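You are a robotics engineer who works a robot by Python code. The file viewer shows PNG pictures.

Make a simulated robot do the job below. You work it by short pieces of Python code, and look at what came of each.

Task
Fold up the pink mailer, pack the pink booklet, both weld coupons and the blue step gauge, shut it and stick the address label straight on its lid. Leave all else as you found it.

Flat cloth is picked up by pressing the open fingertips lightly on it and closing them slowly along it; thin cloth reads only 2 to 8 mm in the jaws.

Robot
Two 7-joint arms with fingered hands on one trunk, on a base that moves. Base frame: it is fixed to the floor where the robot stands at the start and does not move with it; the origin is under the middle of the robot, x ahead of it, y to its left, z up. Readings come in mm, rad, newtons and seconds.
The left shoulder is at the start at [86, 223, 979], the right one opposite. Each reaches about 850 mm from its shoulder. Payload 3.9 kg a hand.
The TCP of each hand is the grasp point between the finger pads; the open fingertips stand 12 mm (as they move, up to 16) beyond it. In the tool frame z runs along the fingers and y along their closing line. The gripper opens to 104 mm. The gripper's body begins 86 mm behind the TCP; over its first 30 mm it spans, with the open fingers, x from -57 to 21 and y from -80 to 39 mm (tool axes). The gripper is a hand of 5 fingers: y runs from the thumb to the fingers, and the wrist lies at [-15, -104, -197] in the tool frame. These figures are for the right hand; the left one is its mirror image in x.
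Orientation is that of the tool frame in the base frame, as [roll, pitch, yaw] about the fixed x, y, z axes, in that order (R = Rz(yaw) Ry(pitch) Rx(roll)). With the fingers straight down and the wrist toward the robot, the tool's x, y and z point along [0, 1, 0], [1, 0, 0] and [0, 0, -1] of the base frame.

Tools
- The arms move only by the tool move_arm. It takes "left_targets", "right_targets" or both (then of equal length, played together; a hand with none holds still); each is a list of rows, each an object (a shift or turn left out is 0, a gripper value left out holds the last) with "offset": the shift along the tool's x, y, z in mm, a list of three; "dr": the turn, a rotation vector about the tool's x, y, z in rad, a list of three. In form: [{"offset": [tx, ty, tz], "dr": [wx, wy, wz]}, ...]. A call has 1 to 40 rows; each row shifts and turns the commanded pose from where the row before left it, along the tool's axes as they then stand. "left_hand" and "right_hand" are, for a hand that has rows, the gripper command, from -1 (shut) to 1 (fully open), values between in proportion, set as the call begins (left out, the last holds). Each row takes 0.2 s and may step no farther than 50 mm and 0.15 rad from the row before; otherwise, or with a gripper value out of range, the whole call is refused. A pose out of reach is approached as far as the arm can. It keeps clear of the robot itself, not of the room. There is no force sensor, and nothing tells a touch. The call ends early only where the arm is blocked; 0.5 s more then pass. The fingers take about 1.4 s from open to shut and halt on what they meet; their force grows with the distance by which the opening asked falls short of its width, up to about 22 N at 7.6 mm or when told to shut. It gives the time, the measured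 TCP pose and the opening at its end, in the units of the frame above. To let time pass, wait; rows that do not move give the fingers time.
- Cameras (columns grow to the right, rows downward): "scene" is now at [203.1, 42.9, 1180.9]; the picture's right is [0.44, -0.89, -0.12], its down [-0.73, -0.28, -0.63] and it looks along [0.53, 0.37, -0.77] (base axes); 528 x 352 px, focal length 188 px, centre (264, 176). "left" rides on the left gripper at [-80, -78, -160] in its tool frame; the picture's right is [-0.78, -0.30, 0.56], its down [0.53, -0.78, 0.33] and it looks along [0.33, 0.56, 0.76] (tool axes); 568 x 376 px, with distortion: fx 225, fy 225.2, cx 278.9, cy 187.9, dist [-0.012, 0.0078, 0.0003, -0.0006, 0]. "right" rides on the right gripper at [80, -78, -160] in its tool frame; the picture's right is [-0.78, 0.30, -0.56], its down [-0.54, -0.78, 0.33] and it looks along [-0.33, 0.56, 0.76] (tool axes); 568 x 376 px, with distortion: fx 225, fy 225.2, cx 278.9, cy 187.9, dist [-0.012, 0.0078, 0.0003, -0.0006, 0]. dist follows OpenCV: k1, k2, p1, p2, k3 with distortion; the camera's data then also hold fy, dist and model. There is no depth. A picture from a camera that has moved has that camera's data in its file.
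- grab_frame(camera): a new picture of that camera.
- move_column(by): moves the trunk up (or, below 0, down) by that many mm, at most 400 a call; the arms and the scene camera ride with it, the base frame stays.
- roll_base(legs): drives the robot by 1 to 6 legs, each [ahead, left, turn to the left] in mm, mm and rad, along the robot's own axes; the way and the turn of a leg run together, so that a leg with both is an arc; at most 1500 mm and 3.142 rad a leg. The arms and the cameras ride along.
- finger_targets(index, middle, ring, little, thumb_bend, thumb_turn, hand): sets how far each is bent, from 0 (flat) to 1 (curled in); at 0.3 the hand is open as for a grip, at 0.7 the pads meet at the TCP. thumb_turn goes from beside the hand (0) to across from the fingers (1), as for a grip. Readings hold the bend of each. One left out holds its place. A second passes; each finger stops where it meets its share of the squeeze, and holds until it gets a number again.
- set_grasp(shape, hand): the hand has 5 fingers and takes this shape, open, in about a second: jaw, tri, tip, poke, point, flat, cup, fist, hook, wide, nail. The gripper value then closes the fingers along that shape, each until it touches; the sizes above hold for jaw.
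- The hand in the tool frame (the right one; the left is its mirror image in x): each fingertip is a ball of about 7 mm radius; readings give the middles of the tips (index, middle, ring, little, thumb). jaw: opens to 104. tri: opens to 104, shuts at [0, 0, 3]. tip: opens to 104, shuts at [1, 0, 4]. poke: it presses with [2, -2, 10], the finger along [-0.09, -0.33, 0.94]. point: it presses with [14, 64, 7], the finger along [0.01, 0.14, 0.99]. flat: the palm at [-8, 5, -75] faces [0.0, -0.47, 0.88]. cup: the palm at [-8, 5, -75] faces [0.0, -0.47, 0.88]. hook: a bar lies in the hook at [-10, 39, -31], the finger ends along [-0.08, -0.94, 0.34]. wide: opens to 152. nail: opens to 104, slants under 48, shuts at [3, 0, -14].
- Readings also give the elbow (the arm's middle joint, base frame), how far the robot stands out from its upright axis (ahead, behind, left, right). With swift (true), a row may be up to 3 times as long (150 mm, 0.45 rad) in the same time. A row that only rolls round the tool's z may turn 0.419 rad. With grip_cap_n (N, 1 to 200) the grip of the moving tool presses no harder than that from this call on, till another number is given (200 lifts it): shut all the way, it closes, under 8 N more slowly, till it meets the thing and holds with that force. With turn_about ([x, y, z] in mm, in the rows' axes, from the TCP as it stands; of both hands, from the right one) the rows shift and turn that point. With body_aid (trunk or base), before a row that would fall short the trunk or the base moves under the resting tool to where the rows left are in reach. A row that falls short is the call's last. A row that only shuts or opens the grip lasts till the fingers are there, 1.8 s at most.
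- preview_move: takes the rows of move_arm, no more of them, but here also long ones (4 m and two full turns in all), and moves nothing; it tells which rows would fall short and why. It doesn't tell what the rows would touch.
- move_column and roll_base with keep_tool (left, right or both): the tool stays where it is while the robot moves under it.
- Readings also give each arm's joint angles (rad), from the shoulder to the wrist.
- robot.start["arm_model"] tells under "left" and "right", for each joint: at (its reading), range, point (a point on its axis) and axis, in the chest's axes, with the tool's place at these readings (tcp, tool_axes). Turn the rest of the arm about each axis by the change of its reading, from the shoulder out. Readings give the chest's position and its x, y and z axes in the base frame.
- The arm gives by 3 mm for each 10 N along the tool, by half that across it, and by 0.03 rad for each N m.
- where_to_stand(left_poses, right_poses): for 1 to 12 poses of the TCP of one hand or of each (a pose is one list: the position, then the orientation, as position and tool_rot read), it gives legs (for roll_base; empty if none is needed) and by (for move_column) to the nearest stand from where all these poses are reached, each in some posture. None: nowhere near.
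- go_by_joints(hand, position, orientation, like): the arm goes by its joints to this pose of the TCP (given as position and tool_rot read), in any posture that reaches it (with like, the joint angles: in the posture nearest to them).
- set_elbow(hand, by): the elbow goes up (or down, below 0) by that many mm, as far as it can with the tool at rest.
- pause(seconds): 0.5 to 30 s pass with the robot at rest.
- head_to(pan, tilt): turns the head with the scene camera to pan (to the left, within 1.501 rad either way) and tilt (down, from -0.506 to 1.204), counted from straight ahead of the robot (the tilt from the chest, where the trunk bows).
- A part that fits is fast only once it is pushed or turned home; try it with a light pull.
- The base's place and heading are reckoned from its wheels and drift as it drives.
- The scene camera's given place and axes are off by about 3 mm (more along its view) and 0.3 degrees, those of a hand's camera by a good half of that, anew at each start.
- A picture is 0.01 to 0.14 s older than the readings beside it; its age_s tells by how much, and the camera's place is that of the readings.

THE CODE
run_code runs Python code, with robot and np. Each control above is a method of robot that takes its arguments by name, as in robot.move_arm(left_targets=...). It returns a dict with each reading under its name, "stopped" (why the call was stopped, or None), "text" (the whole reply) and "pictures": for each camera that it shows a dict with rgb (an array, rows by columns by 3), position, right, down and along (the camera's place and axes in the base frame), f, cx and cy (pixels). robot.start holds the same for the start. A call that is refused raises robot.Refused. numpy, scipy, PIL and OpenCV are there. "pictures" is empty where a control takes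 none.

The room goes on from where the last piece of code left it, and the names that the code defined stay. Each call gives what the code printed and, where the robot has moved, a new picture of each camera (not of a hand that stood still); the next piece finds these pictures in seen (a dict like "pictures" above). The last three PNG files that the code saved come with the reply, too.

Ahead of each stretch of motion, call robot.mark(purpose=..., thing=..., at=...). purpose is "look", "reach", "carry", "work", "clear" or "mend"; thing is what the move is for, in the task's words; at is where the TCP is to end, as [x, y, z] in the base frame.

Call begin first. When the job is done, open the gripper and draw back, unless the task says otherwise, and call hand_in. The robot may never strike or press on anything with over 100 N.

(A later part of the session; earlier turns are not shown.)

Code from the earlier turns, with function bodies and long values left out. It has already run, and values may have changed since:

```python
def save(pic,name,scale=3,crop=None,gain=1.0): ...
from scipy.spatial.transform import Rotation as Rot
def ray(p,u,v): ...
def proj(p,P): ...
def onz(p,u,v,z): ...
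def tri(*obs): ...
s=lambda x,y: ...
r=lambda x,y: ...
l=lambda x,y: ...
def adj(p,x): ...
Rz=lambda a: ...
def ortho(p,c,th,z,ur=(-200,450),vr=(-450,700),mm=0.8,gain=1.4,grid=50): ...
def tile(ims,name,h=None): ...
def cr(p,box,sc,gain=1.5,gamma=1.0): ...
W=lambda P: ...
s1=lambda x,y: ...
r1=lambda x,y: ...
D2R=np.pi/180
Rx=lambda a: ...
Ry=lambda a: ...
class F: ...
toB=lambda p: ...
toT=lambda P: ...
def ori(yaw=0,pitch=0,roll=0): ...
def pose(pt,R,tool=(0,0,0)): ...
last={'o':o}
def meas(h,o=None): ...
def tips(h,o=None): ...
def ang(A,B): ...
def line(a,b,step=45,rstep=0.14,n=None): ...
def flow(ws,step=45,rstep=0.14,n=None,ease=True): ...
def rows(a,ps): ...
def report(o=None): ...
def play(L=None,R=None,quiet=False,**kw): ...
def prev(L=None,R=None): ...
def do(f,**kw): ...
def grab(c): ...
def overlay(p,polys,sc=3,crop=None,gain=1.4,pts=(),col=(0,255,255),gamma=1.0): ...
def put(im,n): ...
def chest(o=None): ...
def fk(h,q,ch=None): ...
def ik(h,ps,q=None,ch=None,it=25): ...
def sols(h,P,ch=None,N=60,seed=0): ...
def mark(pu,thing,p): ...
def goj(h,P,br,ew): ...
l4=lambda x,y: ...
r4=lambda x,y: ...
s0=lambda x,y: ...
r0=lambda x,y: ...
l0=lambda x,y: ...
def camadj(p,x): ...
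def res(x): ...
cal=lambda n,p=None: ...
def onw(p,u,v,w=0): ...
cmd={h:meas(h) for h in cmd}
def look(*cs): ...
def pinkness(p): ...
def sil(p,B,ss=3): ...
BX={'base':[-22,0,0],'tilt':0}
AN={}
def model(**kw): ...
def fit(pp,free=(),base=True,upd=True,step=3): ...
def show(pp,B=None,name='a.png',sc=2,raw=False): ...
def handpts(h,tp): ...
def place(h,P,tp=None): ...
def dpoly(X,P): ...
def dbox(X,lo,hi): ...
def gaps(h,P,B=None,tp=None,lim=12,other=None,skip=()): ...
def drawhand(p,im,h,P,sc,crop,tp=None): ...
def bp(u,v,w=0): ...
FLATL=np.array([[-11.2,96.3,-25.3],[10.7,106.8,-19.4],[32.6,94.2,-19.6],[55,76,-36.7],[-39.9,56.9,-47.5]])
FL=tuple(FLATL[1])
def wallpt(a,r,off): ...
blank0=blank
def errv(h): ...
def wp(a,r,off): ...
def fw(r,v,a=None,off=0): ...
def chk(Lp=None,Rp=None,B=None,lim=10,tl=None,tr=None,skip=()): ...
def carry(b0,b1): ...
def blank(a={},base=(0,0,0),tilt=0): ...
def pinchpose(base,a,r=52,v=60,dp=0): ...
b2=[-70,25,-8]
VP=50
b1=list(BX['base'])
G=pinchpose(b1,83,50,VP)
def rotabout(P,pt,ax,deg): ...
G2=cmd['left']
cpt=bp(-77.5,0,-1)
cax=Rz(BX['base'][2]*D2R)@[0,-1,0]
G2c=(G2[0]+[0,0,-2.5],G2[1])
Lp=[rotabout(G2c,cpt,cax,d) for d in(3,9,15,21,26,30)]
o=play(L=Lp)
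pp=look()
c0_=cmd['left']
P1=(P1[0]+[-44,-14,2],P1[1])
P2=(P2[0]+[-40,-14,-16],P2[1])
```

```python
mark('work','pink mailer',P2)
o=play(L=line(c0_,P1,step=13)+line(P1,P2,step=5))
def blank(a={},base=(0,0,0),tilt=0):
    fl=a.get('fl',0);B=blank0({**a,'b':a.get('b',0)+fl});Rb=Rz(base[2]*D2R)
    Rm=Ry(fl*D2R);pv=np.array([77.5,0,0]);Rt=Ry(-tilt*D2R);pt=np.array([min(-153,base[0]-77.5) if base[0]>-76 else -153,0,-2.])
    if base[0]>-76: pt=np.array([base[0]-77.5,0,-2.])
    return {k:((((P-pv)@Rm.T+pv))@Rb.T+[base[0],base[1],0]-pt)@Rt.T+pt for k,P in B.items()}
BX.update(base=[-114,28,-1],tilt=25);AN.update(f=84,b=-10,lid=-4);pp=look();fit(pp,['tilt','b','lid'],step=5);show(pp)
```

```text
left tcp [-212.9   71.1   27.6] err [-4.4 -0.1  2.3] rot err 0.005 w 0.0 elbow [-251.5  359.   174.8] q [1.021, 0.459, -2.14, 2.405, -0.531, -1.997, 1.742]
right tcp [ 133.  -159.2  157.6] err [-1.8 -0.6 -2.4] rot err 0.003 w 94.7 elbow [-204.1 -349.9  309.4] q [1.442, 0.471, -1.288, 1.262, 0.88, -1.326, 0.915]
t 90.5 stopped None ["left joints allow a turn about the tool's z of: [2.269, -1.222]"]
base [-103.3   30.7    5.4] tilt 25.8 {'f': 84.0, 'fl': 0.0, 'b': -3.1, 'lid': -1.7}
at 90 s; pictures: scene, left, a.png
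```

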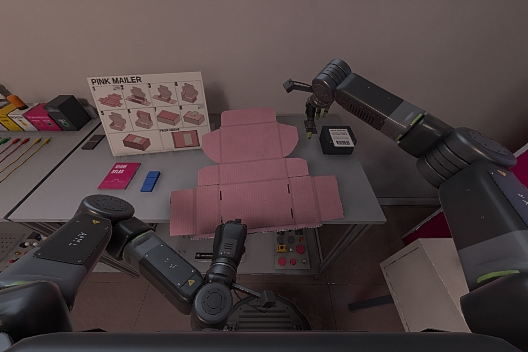

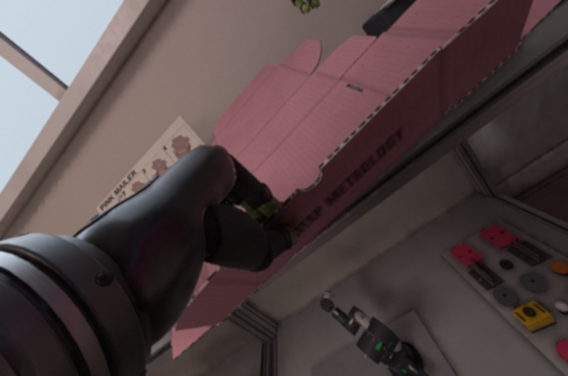

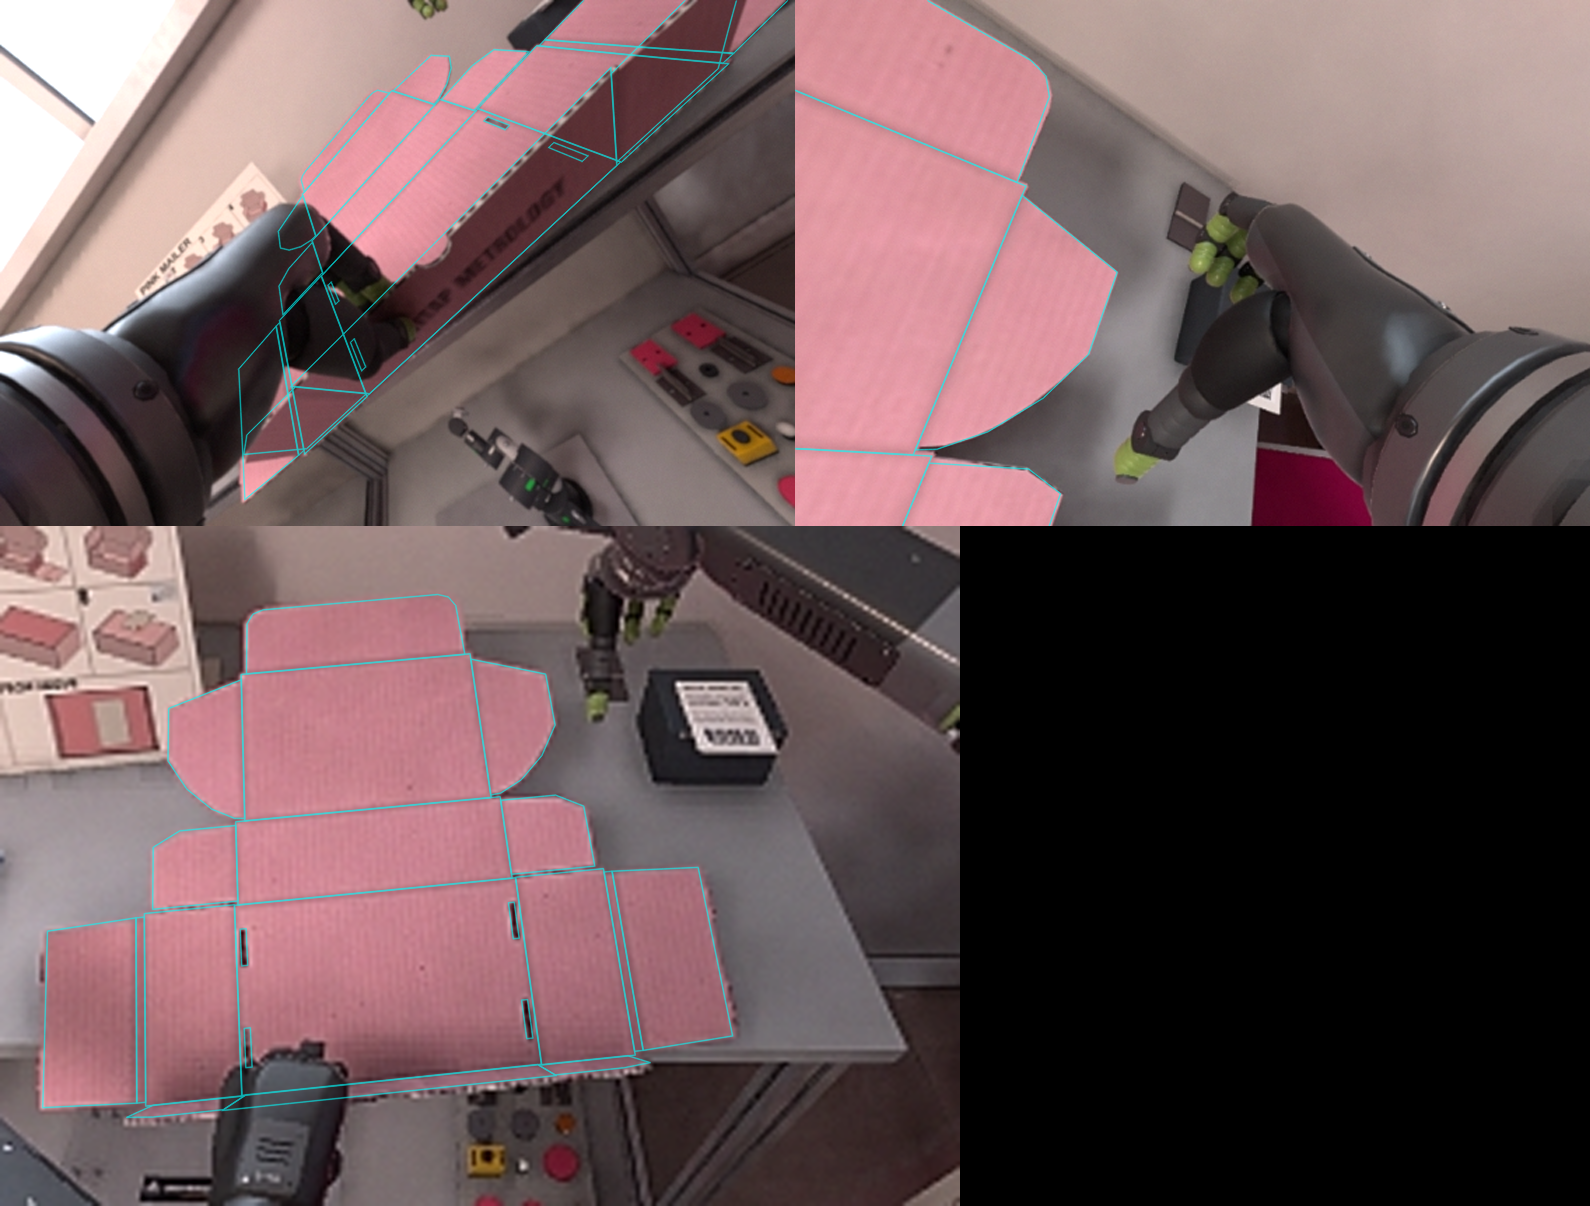

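```python
def lidpt(B,u,v,off):
    P=B['lid'];eu=(P[1]-P[0])/np.linalg.norm(P[1]-P[0]);ev=(P[2]-P[1])/np.linalg.norm(P[2]-P[1]);n=np.cross(eu,ev)
    return P[0]+eu*(u-153.5)+ev*(v+109)-n*off
HK=tuple(last['o']['right_fingertips'][0]);B=model();print(HK,lidpt(B,291,-135,0))
RK=ori(5,0)
ws=[cmd['right'],pose(lidpt(B,318,-140,-35),RK,HK),pose(lidpt(B,314,-135,8),RK,HK),pose(lidpt(B,300,-135,15),RK,HK),pose(lidpt(B,274,-135,13),RK,HK)]
Rp=flow(ws,step=14);print(len(Rp))
chk(Rp=Rp,lim=8);prev(R=Rp)
```

```text
(7.5, 33.3, -17.0) [169.5 -76.5 138.5]
14
10 ['R:wR-t2 7']
11 ['R:wR-t2 6']
12 ['R:wR-i3 2']
13 ['R:wR-i2 -2']
every row is in reach
right fingertips at the last pose, as now bent (base frame): [[674.0, 126.0, 1003.0], [685.0, 112.0, 996.0], [688.0, 93.0, 1002.0], [687.0, 71.0, 1016.0], [578.0, 73.0, 992.0]]
at 90 s; pictures: scene
```

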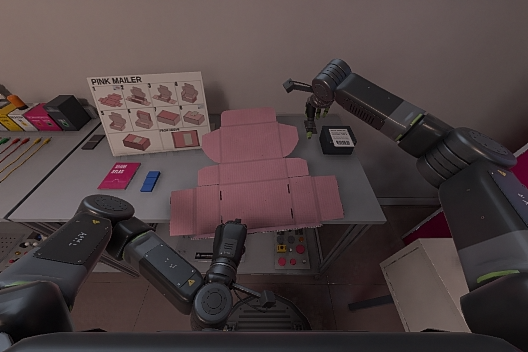

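```python
RK=ori(5,-3)
ws=[cmd['right'],pose(lidpt(B,320,-140,-35),RK,HK),pose(lidpt(B,315,-135,8),RK,HK),pose(lidpt(B,300,-135,15),RK,HK),pose(lidpt(B,276,-135,14),RK,HK)]
Rp=flow(ws,step=16)
mark('reach','pink mailer',Rp[-1])
o=play(R=Rp);pp=look();fit(pp,['tilt','b','lid']);show(pp)
put(cr(pp['right'],(180,90,380,300),5,1.7,0.8),'b.png')
Bo=blank({'f':80,'b':133,'lid':8});Bo={k:Bo[k] for k in('b','lid','ebL','wL','f','efL','tuck')}
best=[]
for u0 in(-5,5,12,20):
  bb=None
  for v0_ in(50,70,85):
    for yaw in(-85,-75,-68,-60):
      for pit in(0,8,15,22):
        for ro in(-10,0,8):
            X,r,N=place('left',pose((u0,v0_,5),ori(yaw,pit,ro),FL),FLATL)
            g=min((dpoly(X,Q)-r).min() for Q in Bo.values());lo=np.sort((X[:,2]-r))[0]
            if lo>-4.5 and(bb is None or g>bb[0]): bb=(round(g,1),u0,v0_,yaw,pit,ro)
    print(bb);bb=None
```

```text
left tcp [-212.4   70.8   27.4] err [-3.9 -0.4  2.1] rot err 0.007 w 0.0 elbow [-251.5  359.   174.8] q [1.021, 0.457, -2.14, 2.405, -0.531, -1.997, 1.742]
right tcp [126.7 -90.5 104.8] err [-0.5 -2.1 -0.1] rot err 0.009 w 95.4 elbow [-198.5 -313.1  283.6] q [1.367, 0.349, -1.306, 1.168, 0.92, -1.203, 0.747]
t 93.9 stopped None ["right joints allow a turn about the tool's z of: [1.222, -1.222]"]
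base [-103.4   28.6    5.6] tilt 26.2 {'f': 84.0, 'fl': 0.0, 'b': -3.6, 'lid': -0.3}
(np.float64(1.6), -5, 50, -85, 22, 8)
(np.float64(4.1), -5, 70, -85, 22, 8)
(np.float64(4.1), -5, 85, -85, 22, 8)
(np.float64(-1.2), 5, 50, -75, 15, 8)
(np.float64(-1.2), 5, 70, -75, 15, 8)
(np.float64(0.3), 5, 85, -75, 22, 8)
(np.float64(2.2), 12, 50, -75, 22, 8)
(np.float64(2.2), 12, 70, -75, 22, 8)
(np.float64(2.2), 12, 85, -75, 22, 8)
(np.float64(-1.0), 20, 50, -68, 22, 8)
(np.float64(-1.0), 20, 70, -68, 22, 8)
(np.float64(-1.0), 20, 85, -68, 22, 8)
at 94 s; pictures: scene, right, a.png, b.png
```

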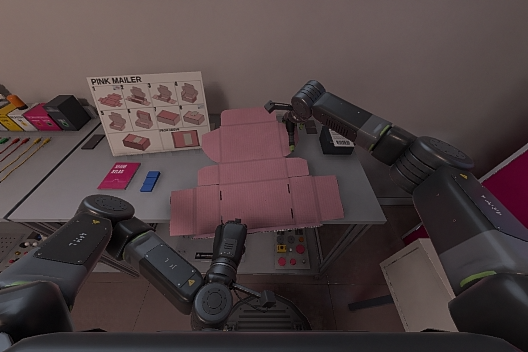

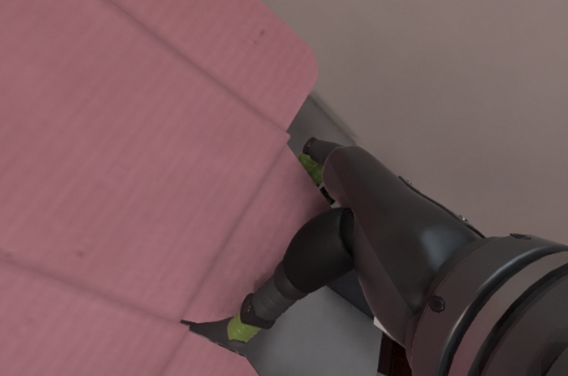

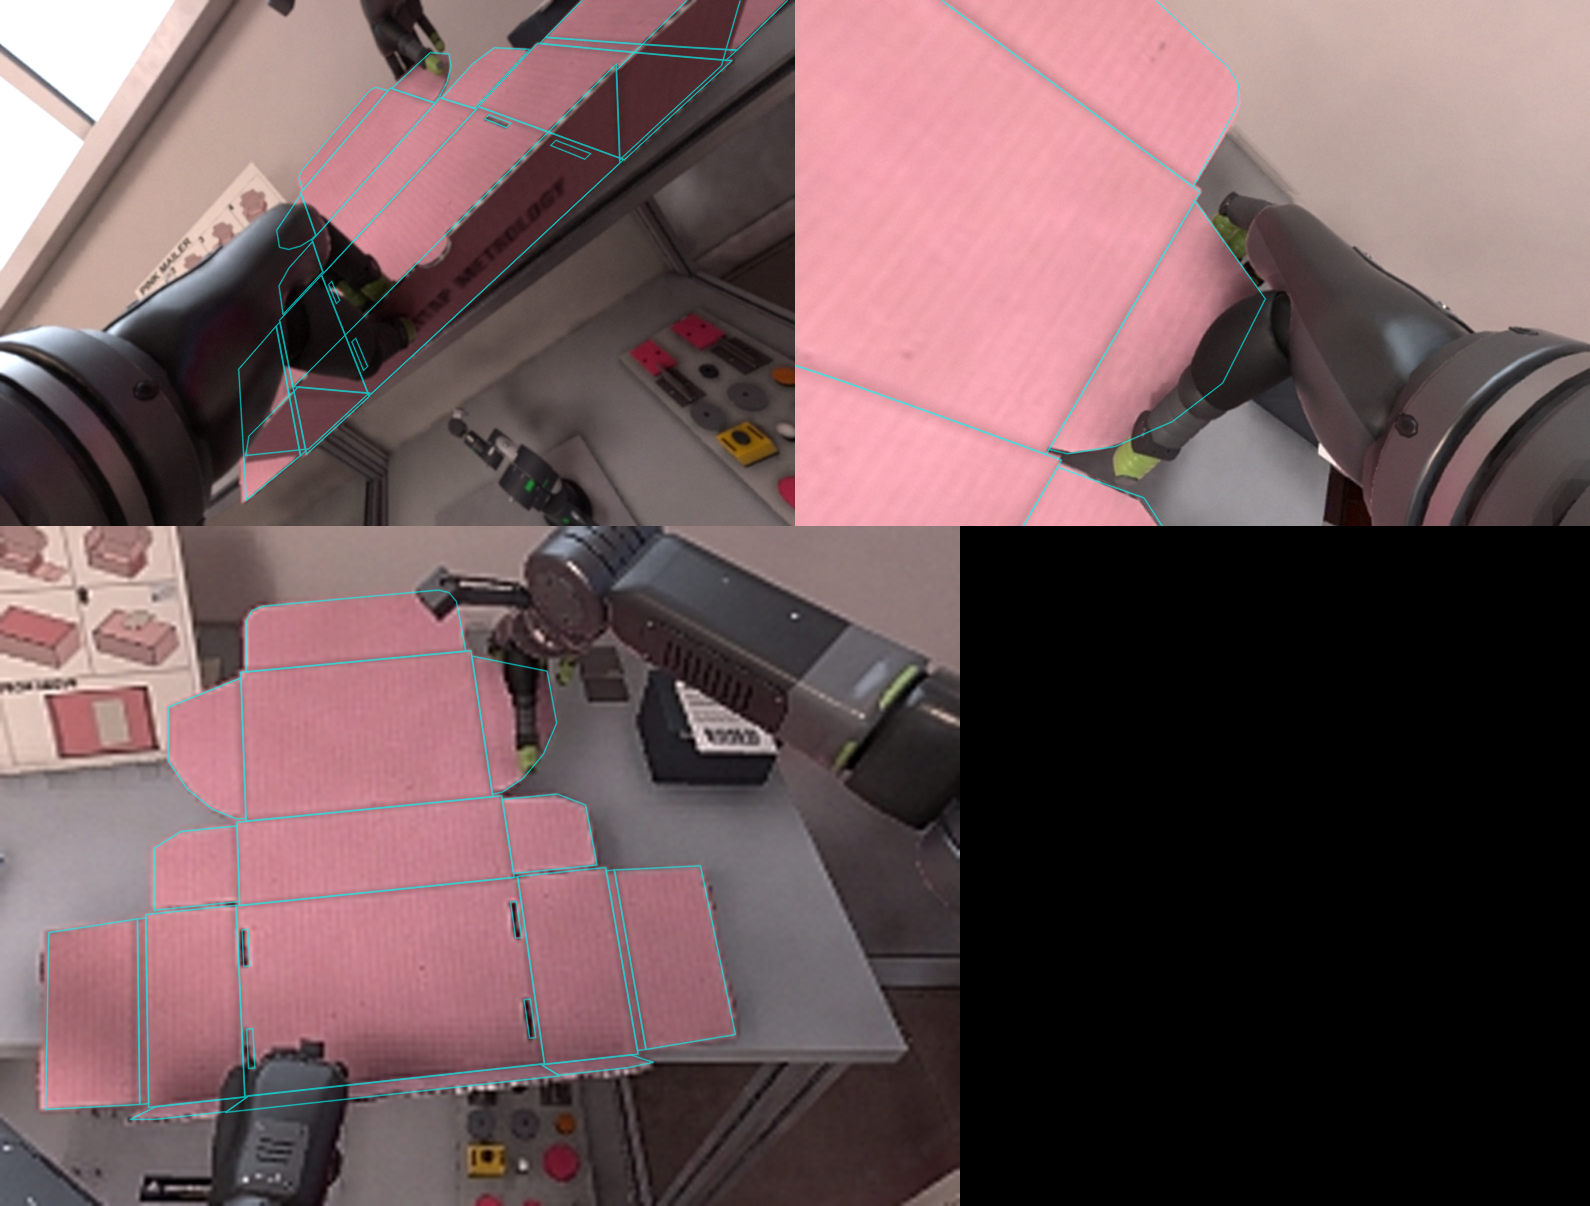

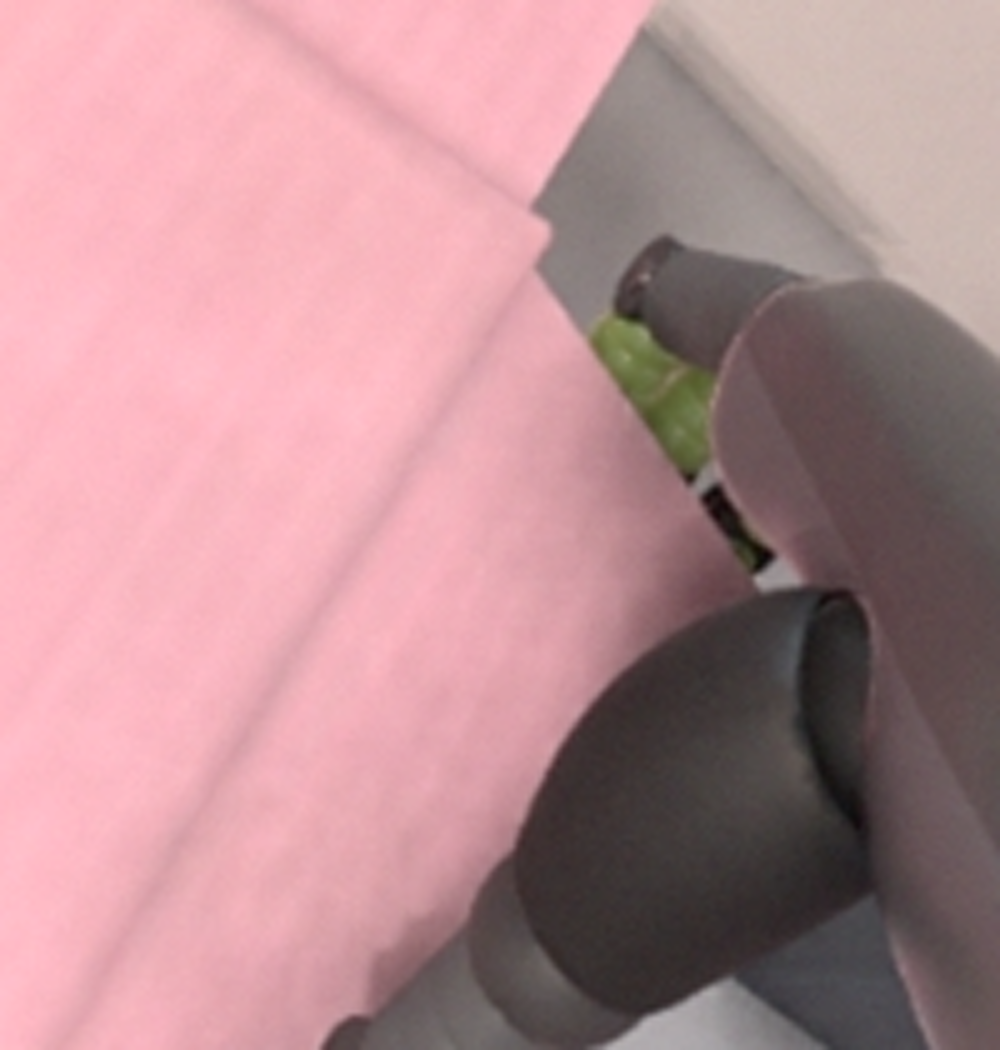

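```python
Bb={k:Bo[k] for k in('b','lid','ebL','wL','tuck')};Bf={k:Bo[k] for k in('f','efL')}
for u0 in(0,8,15,22):
    res_=[]
    for v0_ in(60,80):
      for yaw in(-80,-72,-65,-58):
        for pit in(5,12,18):
          for ro in(-8,0,8):
            X,r,N=place('left',pose((u0,v0_,5),ori(yaw,pit,ro),FL),FLATL)
            g=min((dpoly(X,Q)-r).min() for Q in Bb.values());gf=min((dpoly(X,Q)-r).min() for Q in Bf.values());lo=(X[:,2]-r).min()
            if lo>-4.5: res_.append((round(min(g,gf+8),1),round(g,1),round(gf,1),u0,v0_,yaw,pit,ro))
    for x in sorted(res_,reverse=True)[:3]: print([float(y) for y in x])
```

```text
[4.1, 4.9, -3.9, 0.0, 80.0, -72.0, 12.0, 0.0]
[4.1, 4.9, -3.9, 0.0, 60.0, -72.0, 12.0, 0.0]
[2.4, 2.4, 4.7, 0.0, 80.0, -80.0, 18.0, 8.0]
[3.4, 4.8, -4.6, 8.0, 80.0, -72.0, 18.0, 8.0]
[3.4, 4.8, -4.6, 8.0, 60.0, -72.0, 18.0, 8.0]
[1.0, 1.0, -2.7, 8.0, 80.0, -65.0, 5.0, 0.0]
[2.2, 2.3, -5.8, 15.0, 80.0, -58.0, 5.0, 0.0]
[0.9, 0.9, -1.1, 15.0, 80.0, -65.0, 12.0, 0.0]
[0.9, 0.9, -1.1, 15.0, 60.0, -65.0, 12.0, 0.0]
[2.8, 3.1, -5.2, 22.0, 80.0, -58.0, 12.0, 0.0]
[2.4, 3.1, -5.6, 22.0, 60.0, -58.0, 12.0, 0.0]
[1.3, 1.3, -3.0, 22.0, 80.0, -65.0, 18.0, 8.0]
at 94 s; pictures: none, as the robot has not moved
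```

```python
ept=np.array([-153,0,-2.]);eax=np.array([0,1,0.])
ds=np.array([2,5,8,10.5,12])
Lp=[rotabout(cmd['left'],ept,eax,d) for d in ds]
tip0=cmd['right'][0]+cmd['right'][1]@HK
Rp=[pose(rotabout((tip0,RK),ept,eax,d*0.9)[0],ori(5,-3-3*d/12),HK) for d in ds]
Bs=[blank(AN,BX['base'],BX['tilt']-d) for d in ds]
chk(Rp=Rp,B=Bs,lim=8);o=prev(Lp,Rp)
if 'short' not in o['text']:
    mark('work','pink mailer',Rp[-1])
    o=play(Lp,Rp,quiet=True)
    o=play(L=[Lp[-1]],left_hand=-0.3)
    BX['tilt']=13;AN['b']=0;pp=look();fit(pp,['tilt','b','lid']);show(pp)
```

```text
0 ['R:wR-i2 2']
1 ['R:wR-i2 -0']
2 ['R:wR-i2 -2']
3 ['R:wR-i2 -2']
4 ['R:wR-i3 -3']
every row is in reach
left fingertips at the last pose, as now bent (base frame): [[293.0, 133.0, 916.0], [288.0, 148.0, 918.0], [278.0, 162.0, 921.0], [272.0, 176.0, 934.0], [280.0, 134.0, 915.0]]
right fingertips at the last pose, as now bent (base frame): [[692.0, 133.0, 942.0], [703.0, 119.0, 934.0], [706.0, 100.0, 941.0], [707.0, 79.0, 956.0], [595.0, 80.0, 942.0]]
left tcp [-202.    69.    35.9] err [-0.4 -2.2 -0.4] rot err 0.007 w 35.4 elbow [-261.   379.3  187.9] q [1.028, 0.545, -1.895, 2.473, -0.206, -1.868, 1.655]
right tcp [142.  -91.4  45.4] err [-1.8 -2.9 -0.4] rot err 0.005 w 95.5 elbow [-192.7 -284.6  262.4] q [1.302, 0.257, -1.311, 0.949, 0.93, -1.107, 0.646]
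t 96.8 stopped None ["left joints allow a turn about the tool's z of: [1.745, -0.175]"]
base [-106.2   31.2    5.1] tilt 12.5 {'f': 84.0, 'fl': 0.0, 'b': -2.9, 'lid': 1.5}
at 97 s; pictures: scene, right, left, a.png
```

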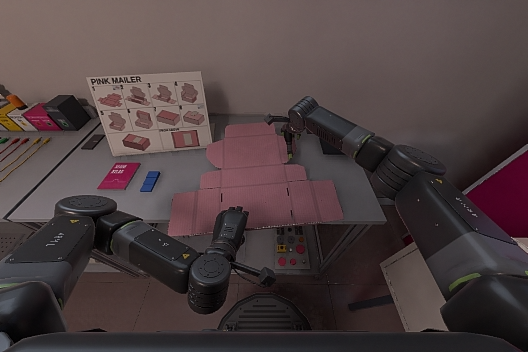

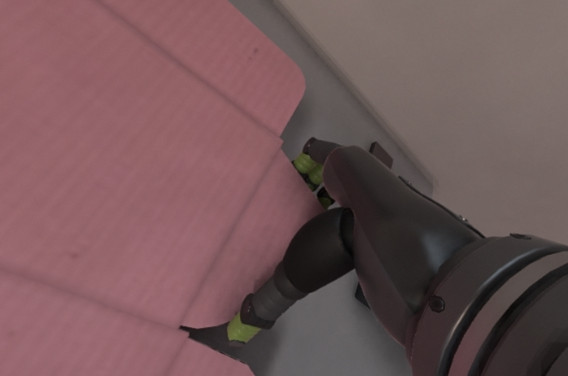

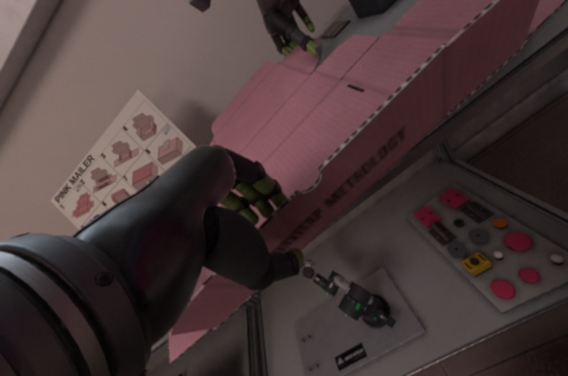

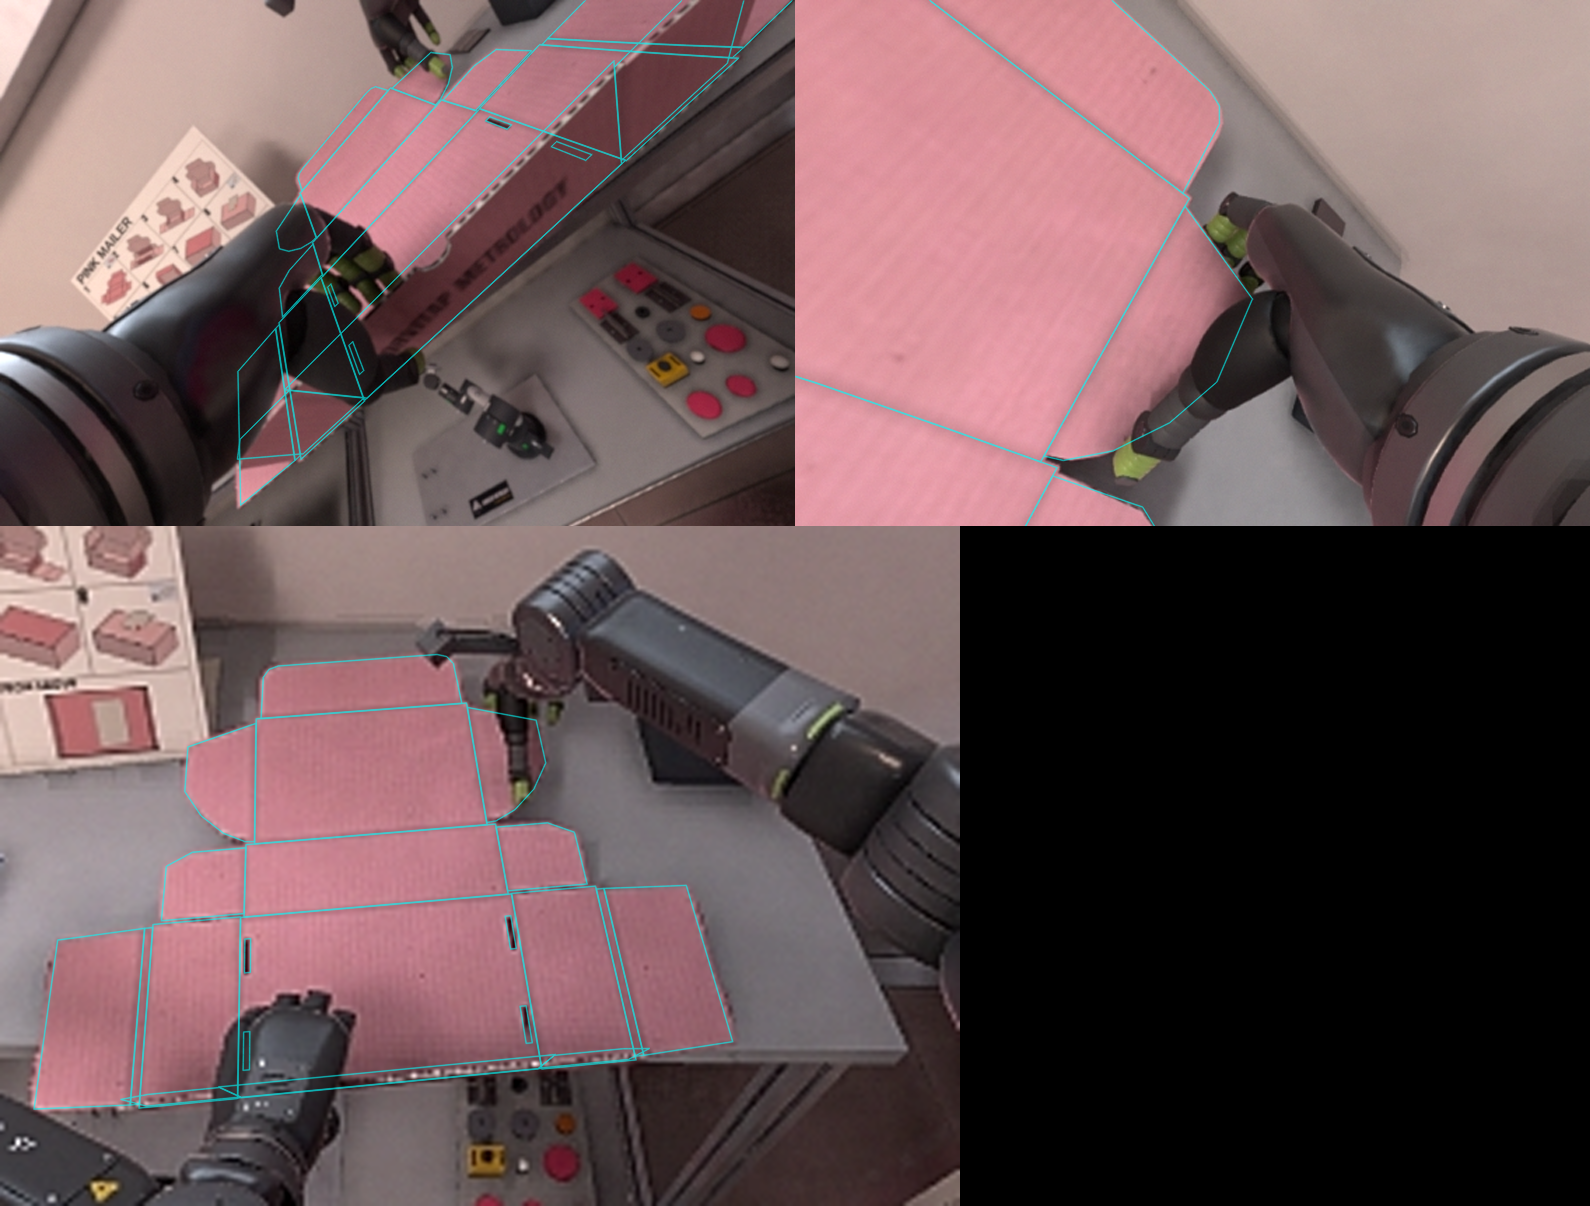

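```python
JAW=np.array([[6,59,3],[-11,59,4],[-28,60,0],[-43,57,-19],[0,-60,2.]])
JL=np.array([[-6.2,37.8,3.9],[11.2,37.7,3.9],[27.4,38.9,0.2],[43,41.8,-12.2],[0.7,-39.3,3.1]])
yw=BX['base'][2]
hov=pose(bp(15,80,135),ori(yw-58,2),FL);c_l=cmd['left']
Lp=flow([c_l,(c_l[0]+[-3,2,30],ori(-14,10)),(c_l[0]+[5,20,68],ori(-25,0)),hov],step=35)
chk(Lp,tl=JL,lim=8);o=prev(Lp)
if 'short' not in o['text']:
    mark('reach','pink mailer',hov)
    o=play(Lp,left_hand=0.2)
    o=do('set_grasp',shape='flat',hand='left')
    pp=look();fit(pp,['tilt','b','lid']);show(pp)
```

```text
left hand would fall short: row 2, 3, 4, 5, 6, 7, 8, 9 (row 2: joint 4 at its end (1 is at the shoulder); short by 15.0 mm and 0.122 rad; another posture of the arm reaches the last pose; with body_aid the robot looks for a place from which the rows are in reach)
left fingertips at the last pose, as now bent (base frame): [[289.0, 239.0, 992.0], [298.0, 254.0, 992.0], [307.0, 268.0, 996.0], [317.0, 279.0, 1008.0], [249.0, 272.0, 991.0]]
at 97 s; pictures: scene
```

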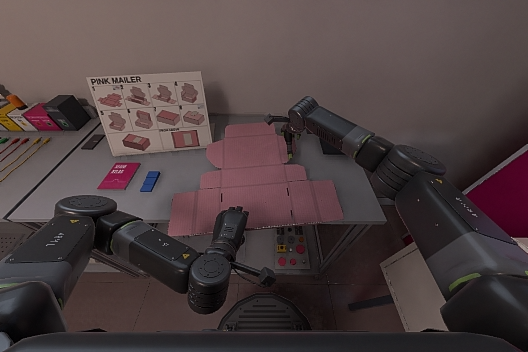

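```python
hov=pose(bp(22,75,135),ori(yw-58,-4),FL)
Lp=flow([c_l,(c_l[0]+[0,0,18],ori(-8,5)),(c_l[0]+[4,2,50],ori(-10,-10)),(c_l[0]+[25,40,80],ori(-28,-12)),hov],step=35)
chk(Lp,tl=JL,lim=8);o=prev(Lp)
if 'short' not in o['text']:
    mark('reach','pink mailer',hov)
    o=play(Lp,left_hand=0.2)
    o=do('set_grasp',shape='flat',hand='left')
    pp=look();fit(pp,['tilt','b','lid']);show(pp)
```

```text
every row is in reach
left fingertips at the last pose, as now bent (base frame): [[296.0, 239.0, 1000.0], [305.0, 254.0, 1000.0], [314.0, 268.0, 1004.0], [325.0, 278.0, 1016.0], [256.0, 271.0, 1005.0]]
left tcp [-163.   186.6  123.2] err [ 1.6 -0.9  0.1] rot err 0.003 w 61.7 elbow [-367.4  522.4  301.1] q [1.211, 1.182, -1.218, 2.293, 1.37, -1.101, 0.18]
right tcp [143.  -89.7  45.6] err [-0.8 -1.2 -0.2] rot err 0.005 w 95.5 elbow [-192.7 -284.6  262.4] q [1.302, 0.255, -1.311, 0.948, 0.929, -1.105, 0.644]
t 100.3 stopped None ["left joints allow a turn about the tool's z of: [3.491, -2.269]"]
base [-108.2   31.5    5.3] tilt 13.2 {'f': 84.0, 'fl': 0.0, 'b': -4.0, 'lid': 1.9}
at 101 s; pictures: scene, left, a.png
```

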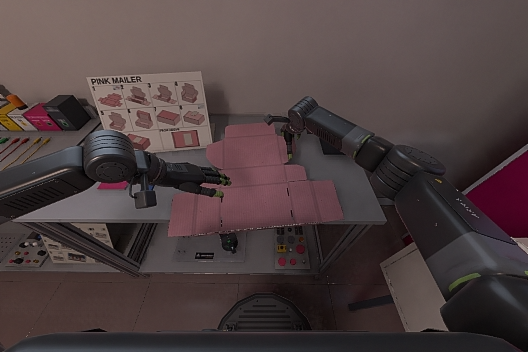

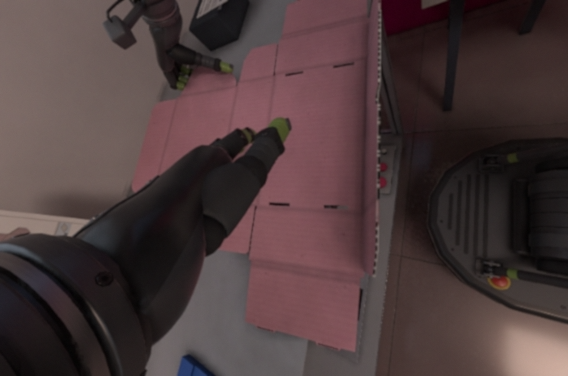

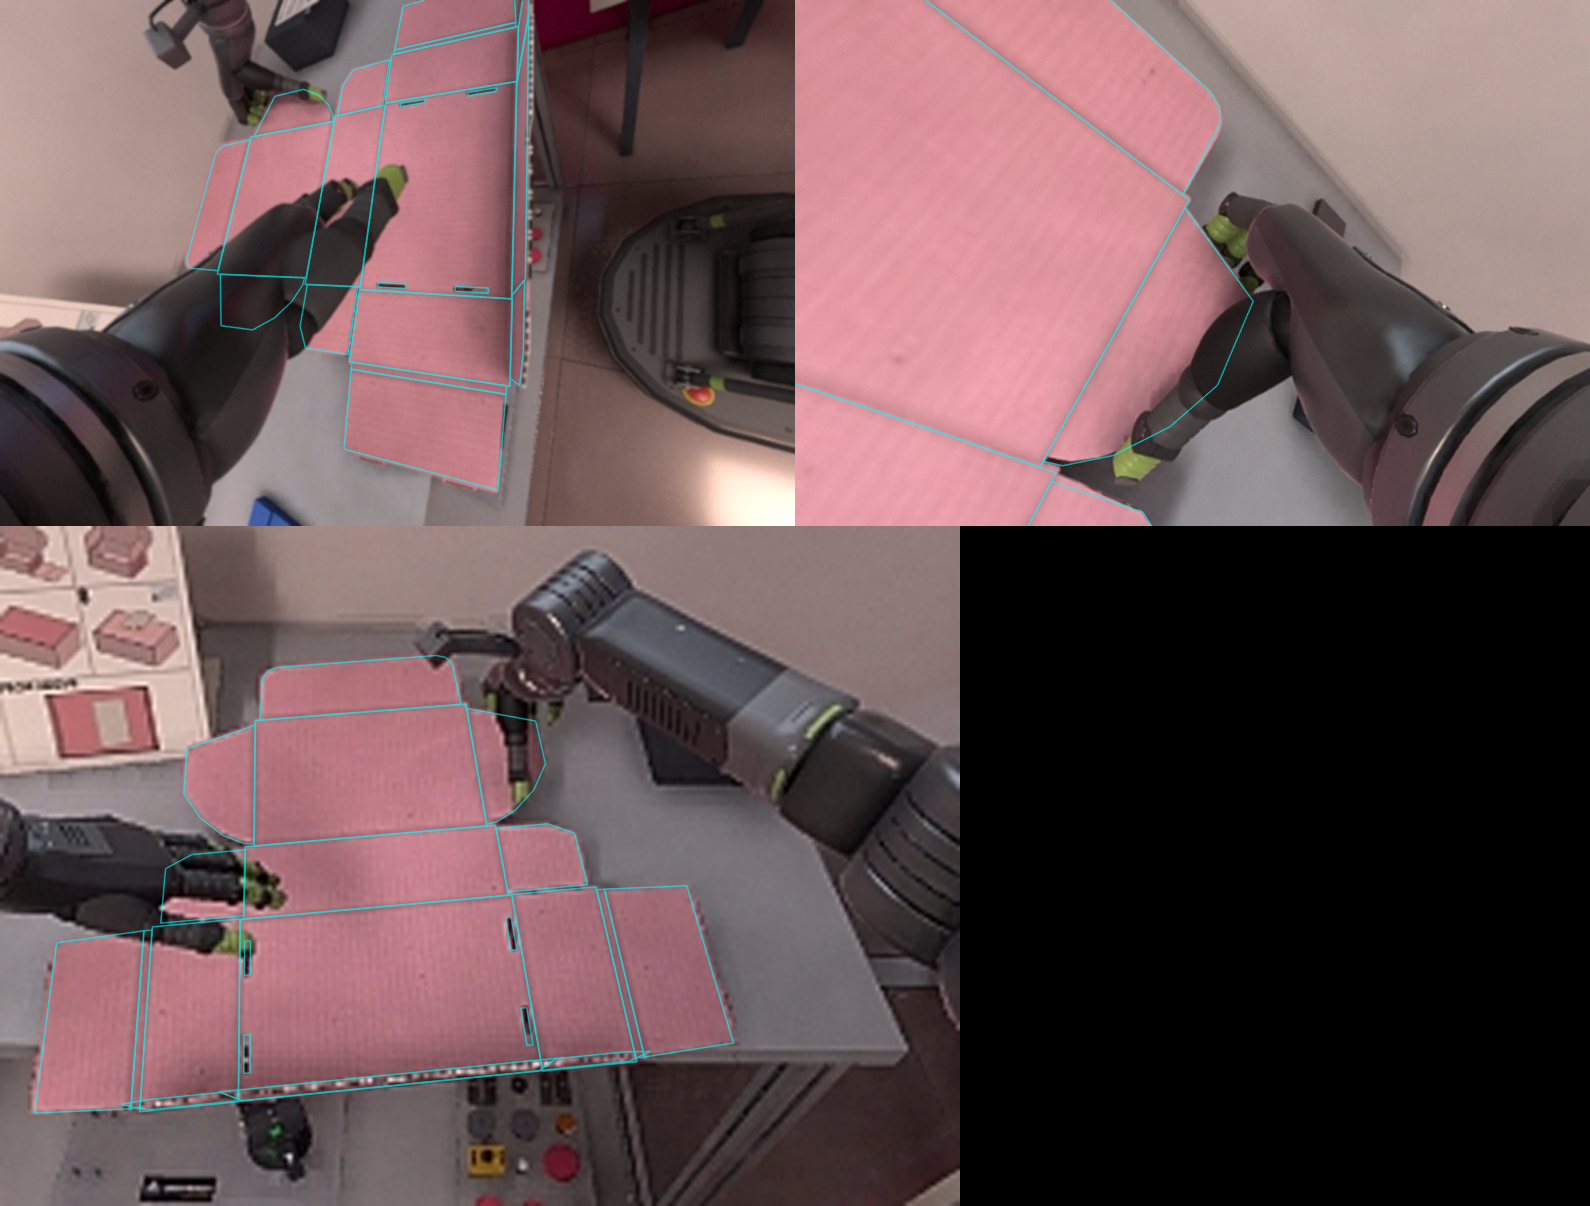

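```python
def preload(h,P,tool,Fv):
    Fv=np.array(Fv,float);wr=P[0]+P[1]@np.array([-15 if h=='right' else 15,-104,-197.]);tp=P[0]+P[1]@np.array(tool,float)
    Rm=Rot.from_rotvec(-0.03*np.cross((tp-wr)/1000,Fv)).as_matrix()
    return (Rm@(P[0]-wr)+wr-0.25*Fv,Rm@P[1])
yw=BX['base'][2]
HA=pose(bp(20,68,5),ori(yw-63,9,0),FL);HC=preload('left',HA,FL,(0,0,12));print(HC[0]+HC[1]@FL)
mid=pose(bp(24,68,30),ori(yw-63,7,0),FL)
Lp=flow([cmd['left'],pose(bp(28,70,70),ori(yw-64,2),FL),mid],step=30)+line(mid,HC,n=7)
print(np.array(FLATL)@HA[1].T+HA[0])
Rp=line(cmd['right'],(cmd['right'][0]+[-8,0,2],cmd['right'][1]),n=len(Lp))
chk(Lp[:-6],tl=FLATL,lim=8);o=prev(Lp)
if 'short' not in o['text']:
    mark('work','pink mailer',HA)
    o=play(Lp,Rp);print(tips('left'),errv('left'),errv('right'))
    BX['tilt']=2;AN.update(b=13,lid=8);pp=look();fit(pp,['tilt','b','lid']);show(pp)
```

```text
[-101.3  112.1  -17.5]
[[-119.1   98.9    9.2]
 [ -94.6  101.1    5. ]
 [ -82.7  123.3    3.2]
 [ -74.8  152.7   17.3]
 [-166.   119.4   24.9]]
5 ['L:floor-r3 4']
6 ['L:floor-r3 -2']
every row is in reach
left fingertips at the last pose, as now bent (base frame): [[341.0, 200.0, 867.0], [360.0, 212.0, 862.0], [365.0, 236.0, 863.0], [360.0, 266.0, 874.0], [285.0, 197.0, 887.0]]
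left tcp [-164.5  192.5  -35.7] err [ 2.  -2.8  8.9] rot err 0.048 w 0.0 elbow [-401.6  524.9  253.2] q [0.822, 1.204, -1.398, 2.089, 1.126, -0.482, -0.106]
right tcp [134.7 -88.4  46.7] err [-1.1  0.1 -1.1] rot err 0.004 w 96.2 elbow [-193.  -290.5  259.7] q [1.299, 0.274, -1.312, 1.0, 0.918, -1.126, 0.675]
t 104.3 stopped None ["left joints allow a turn about the tool's z of: [3.491, -1.92]", "right joints allow a turn about the tool's z of: [1.047, -0.873]"]
[[-123.4  104.7    5.7]
 [ -97.6  106.6    4.6]
 [ -84.7  127.8    5.1]
 [ -80.5  162.4   10.1]
 [-172.8  128.    17.4]] (array([ 2. , -2.8,  8.9]), array([-37., -30.,   1.])) (array([-1.1,  0.1, -1.1]), array([ 3., -3., -0.]))
base [-113.    33.7    5.2] tilt 0.4 {'f': 84.0, 'fl': 0.0, 'b': 12.9, 'lid': 9.0}
at 104 s; pictures: scene, right, left, a.png
```

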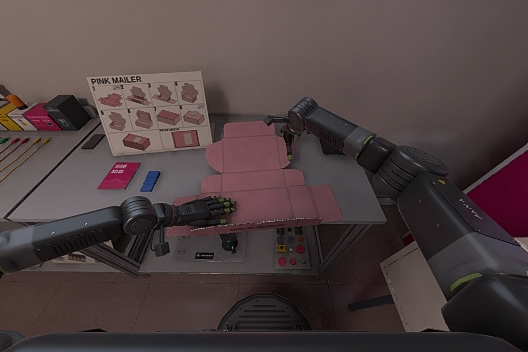

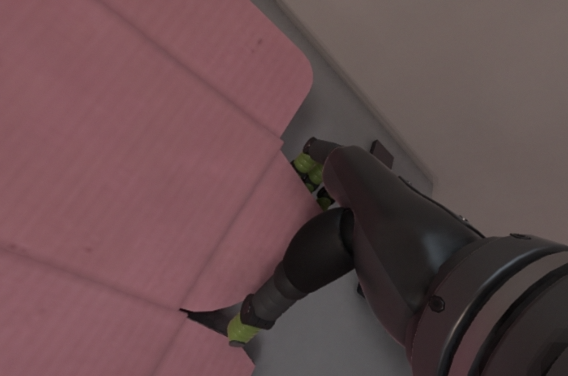

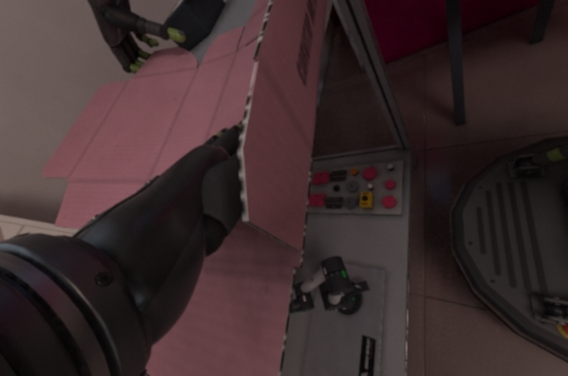

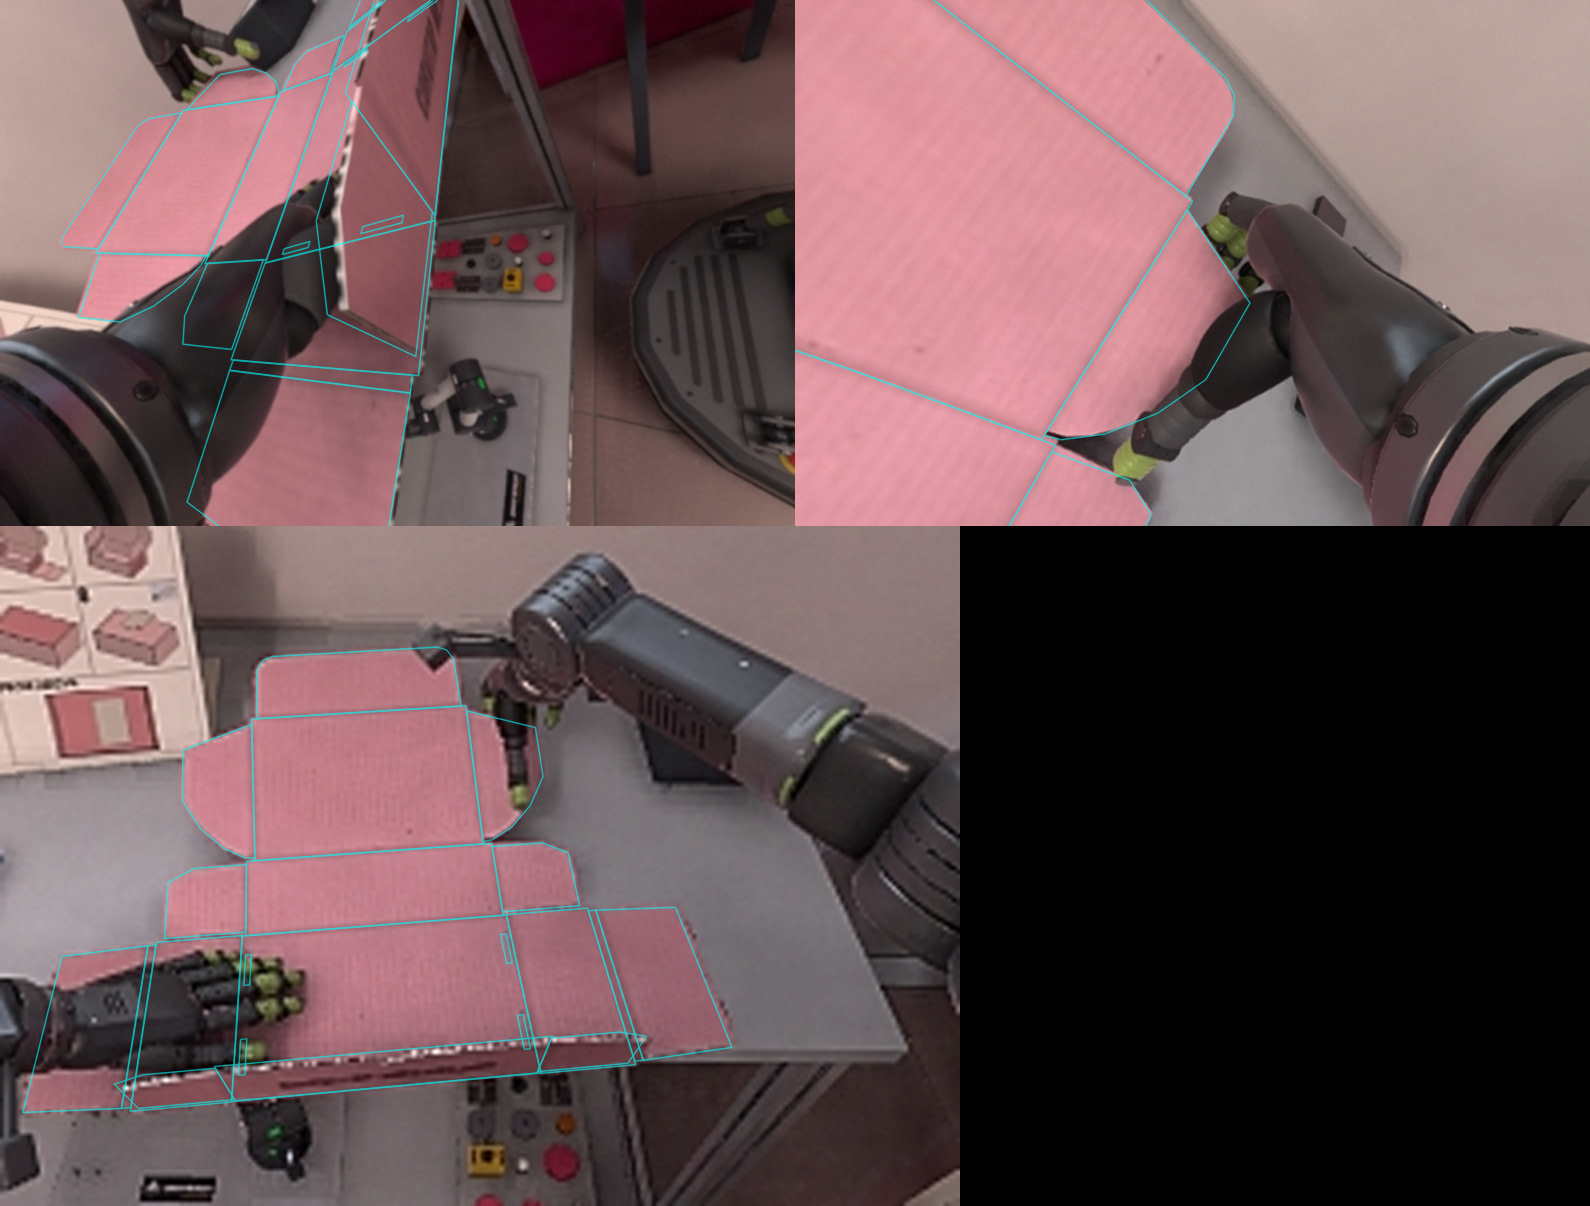

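```python
def inlid(P,B=None):
    B=B or model();Q=B['lid'];eu=(Q[1]-Q[0])/np.linalg.norm(Q[1]-Q[0]);ev=(Q[2]-Q[1])/np.linalg.norm(Q[2]-Q[1]);n=np.cross(eu,ev)
    return (np.array(P)-Q[0])@np.array([eu,ev,n]).T+[153.5,-109,0]
def inb(P): return (np.array(P)-[BX['base'][0],BX['base'][1],0])@Rz(BX['base'][2]*D2R)
print(inlid(tips('right')));t_=inb(tips('right')[0]);print(t_,np.hypot(t_[0]-77.5,t_[2]),np.degrees(np.arctan2(t_[2],t_[0]-77.5)))
BX['tilt']=0
def bk(a,rho,v=-135): return bp(77.5+rho*np.cos(a*D2R),v,rho*np.sin(a*D2R))
yw=BX['base'][2]
Rp=[pose(bk(a,rho),ori(yw,-6),HK) for a,rho in[(18,199),(22,197),(27,195),(33,194),(40,193),(47,192),(54,191)]]
Lp=line(cmd['left'],preload('left',HA,FL,(0,0,16)),n=2)
mark('work','pink mailer',Rp[-1])
o=play(Lp,Rp);print(errv('left'),errv('right'))
BX['tilt']=1;AN.update(b=48,lid=12);pp=look();fit(pp,['tilt','b','lid']);show(pp);print(inlid(tips('right')))
```

```text
[[ 279.9 -136.6   -7.1]
 [ 279.7 -154.3  -15. ]
 [ 277.2 -172.4   -6.4]
 [ 275.6 -191.5   10.7]
 [ 176.3 -141.    35.5]]
[ 271.  -136.6   59.8] 202.56640957272054 17.17893106746974
left tcp [-162.3  189.3  -32.6] err [  7.  -10.6  16.3] rot err 0.098 w 0.0 elbow [-401.2  527.2  256. ] q [0.817, 1.211, -1.393, 2.096, 1.121, -0.461, -0.106]
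right tcp [ 53.1 -94.2 140.6] err [-1.   0.  -0.5] rot err 0.008 w 97.2 elbow [-208.7 -356.1  294.7] q [1.4, 0.487, -1.292, 1.52, 0.976, -1.403, 0.895]
t 106.2 stopped None ["left joints allow a turn about the tool's z of: [3.491, -1.92]", "right joints allow a turn about the tool's z of: [1.745, -1.745]"]
(array([  7. , -10.6,  16.3]), array([-74., -64.,   2.])) (array([-1. ,  0. , -0.5]), array([ 5., -6.,  2.]))
base [-115.8   33.1    4.9] tilt -0.5 {'f': 84.0, 'fl': 0.0, 'b': 49.1, 'lid': 10.7}
[[ 270.9 -133.2   -5.8]
 [ 266.1 -150.9  -12.1]
 [ 269.4 -169.1   -3.9]
 [ 278.5 -188.2   10.5]
 [ 213.5 -138.9   90.3]]
at 106 s; pictures: scene, right, left, a.png
```

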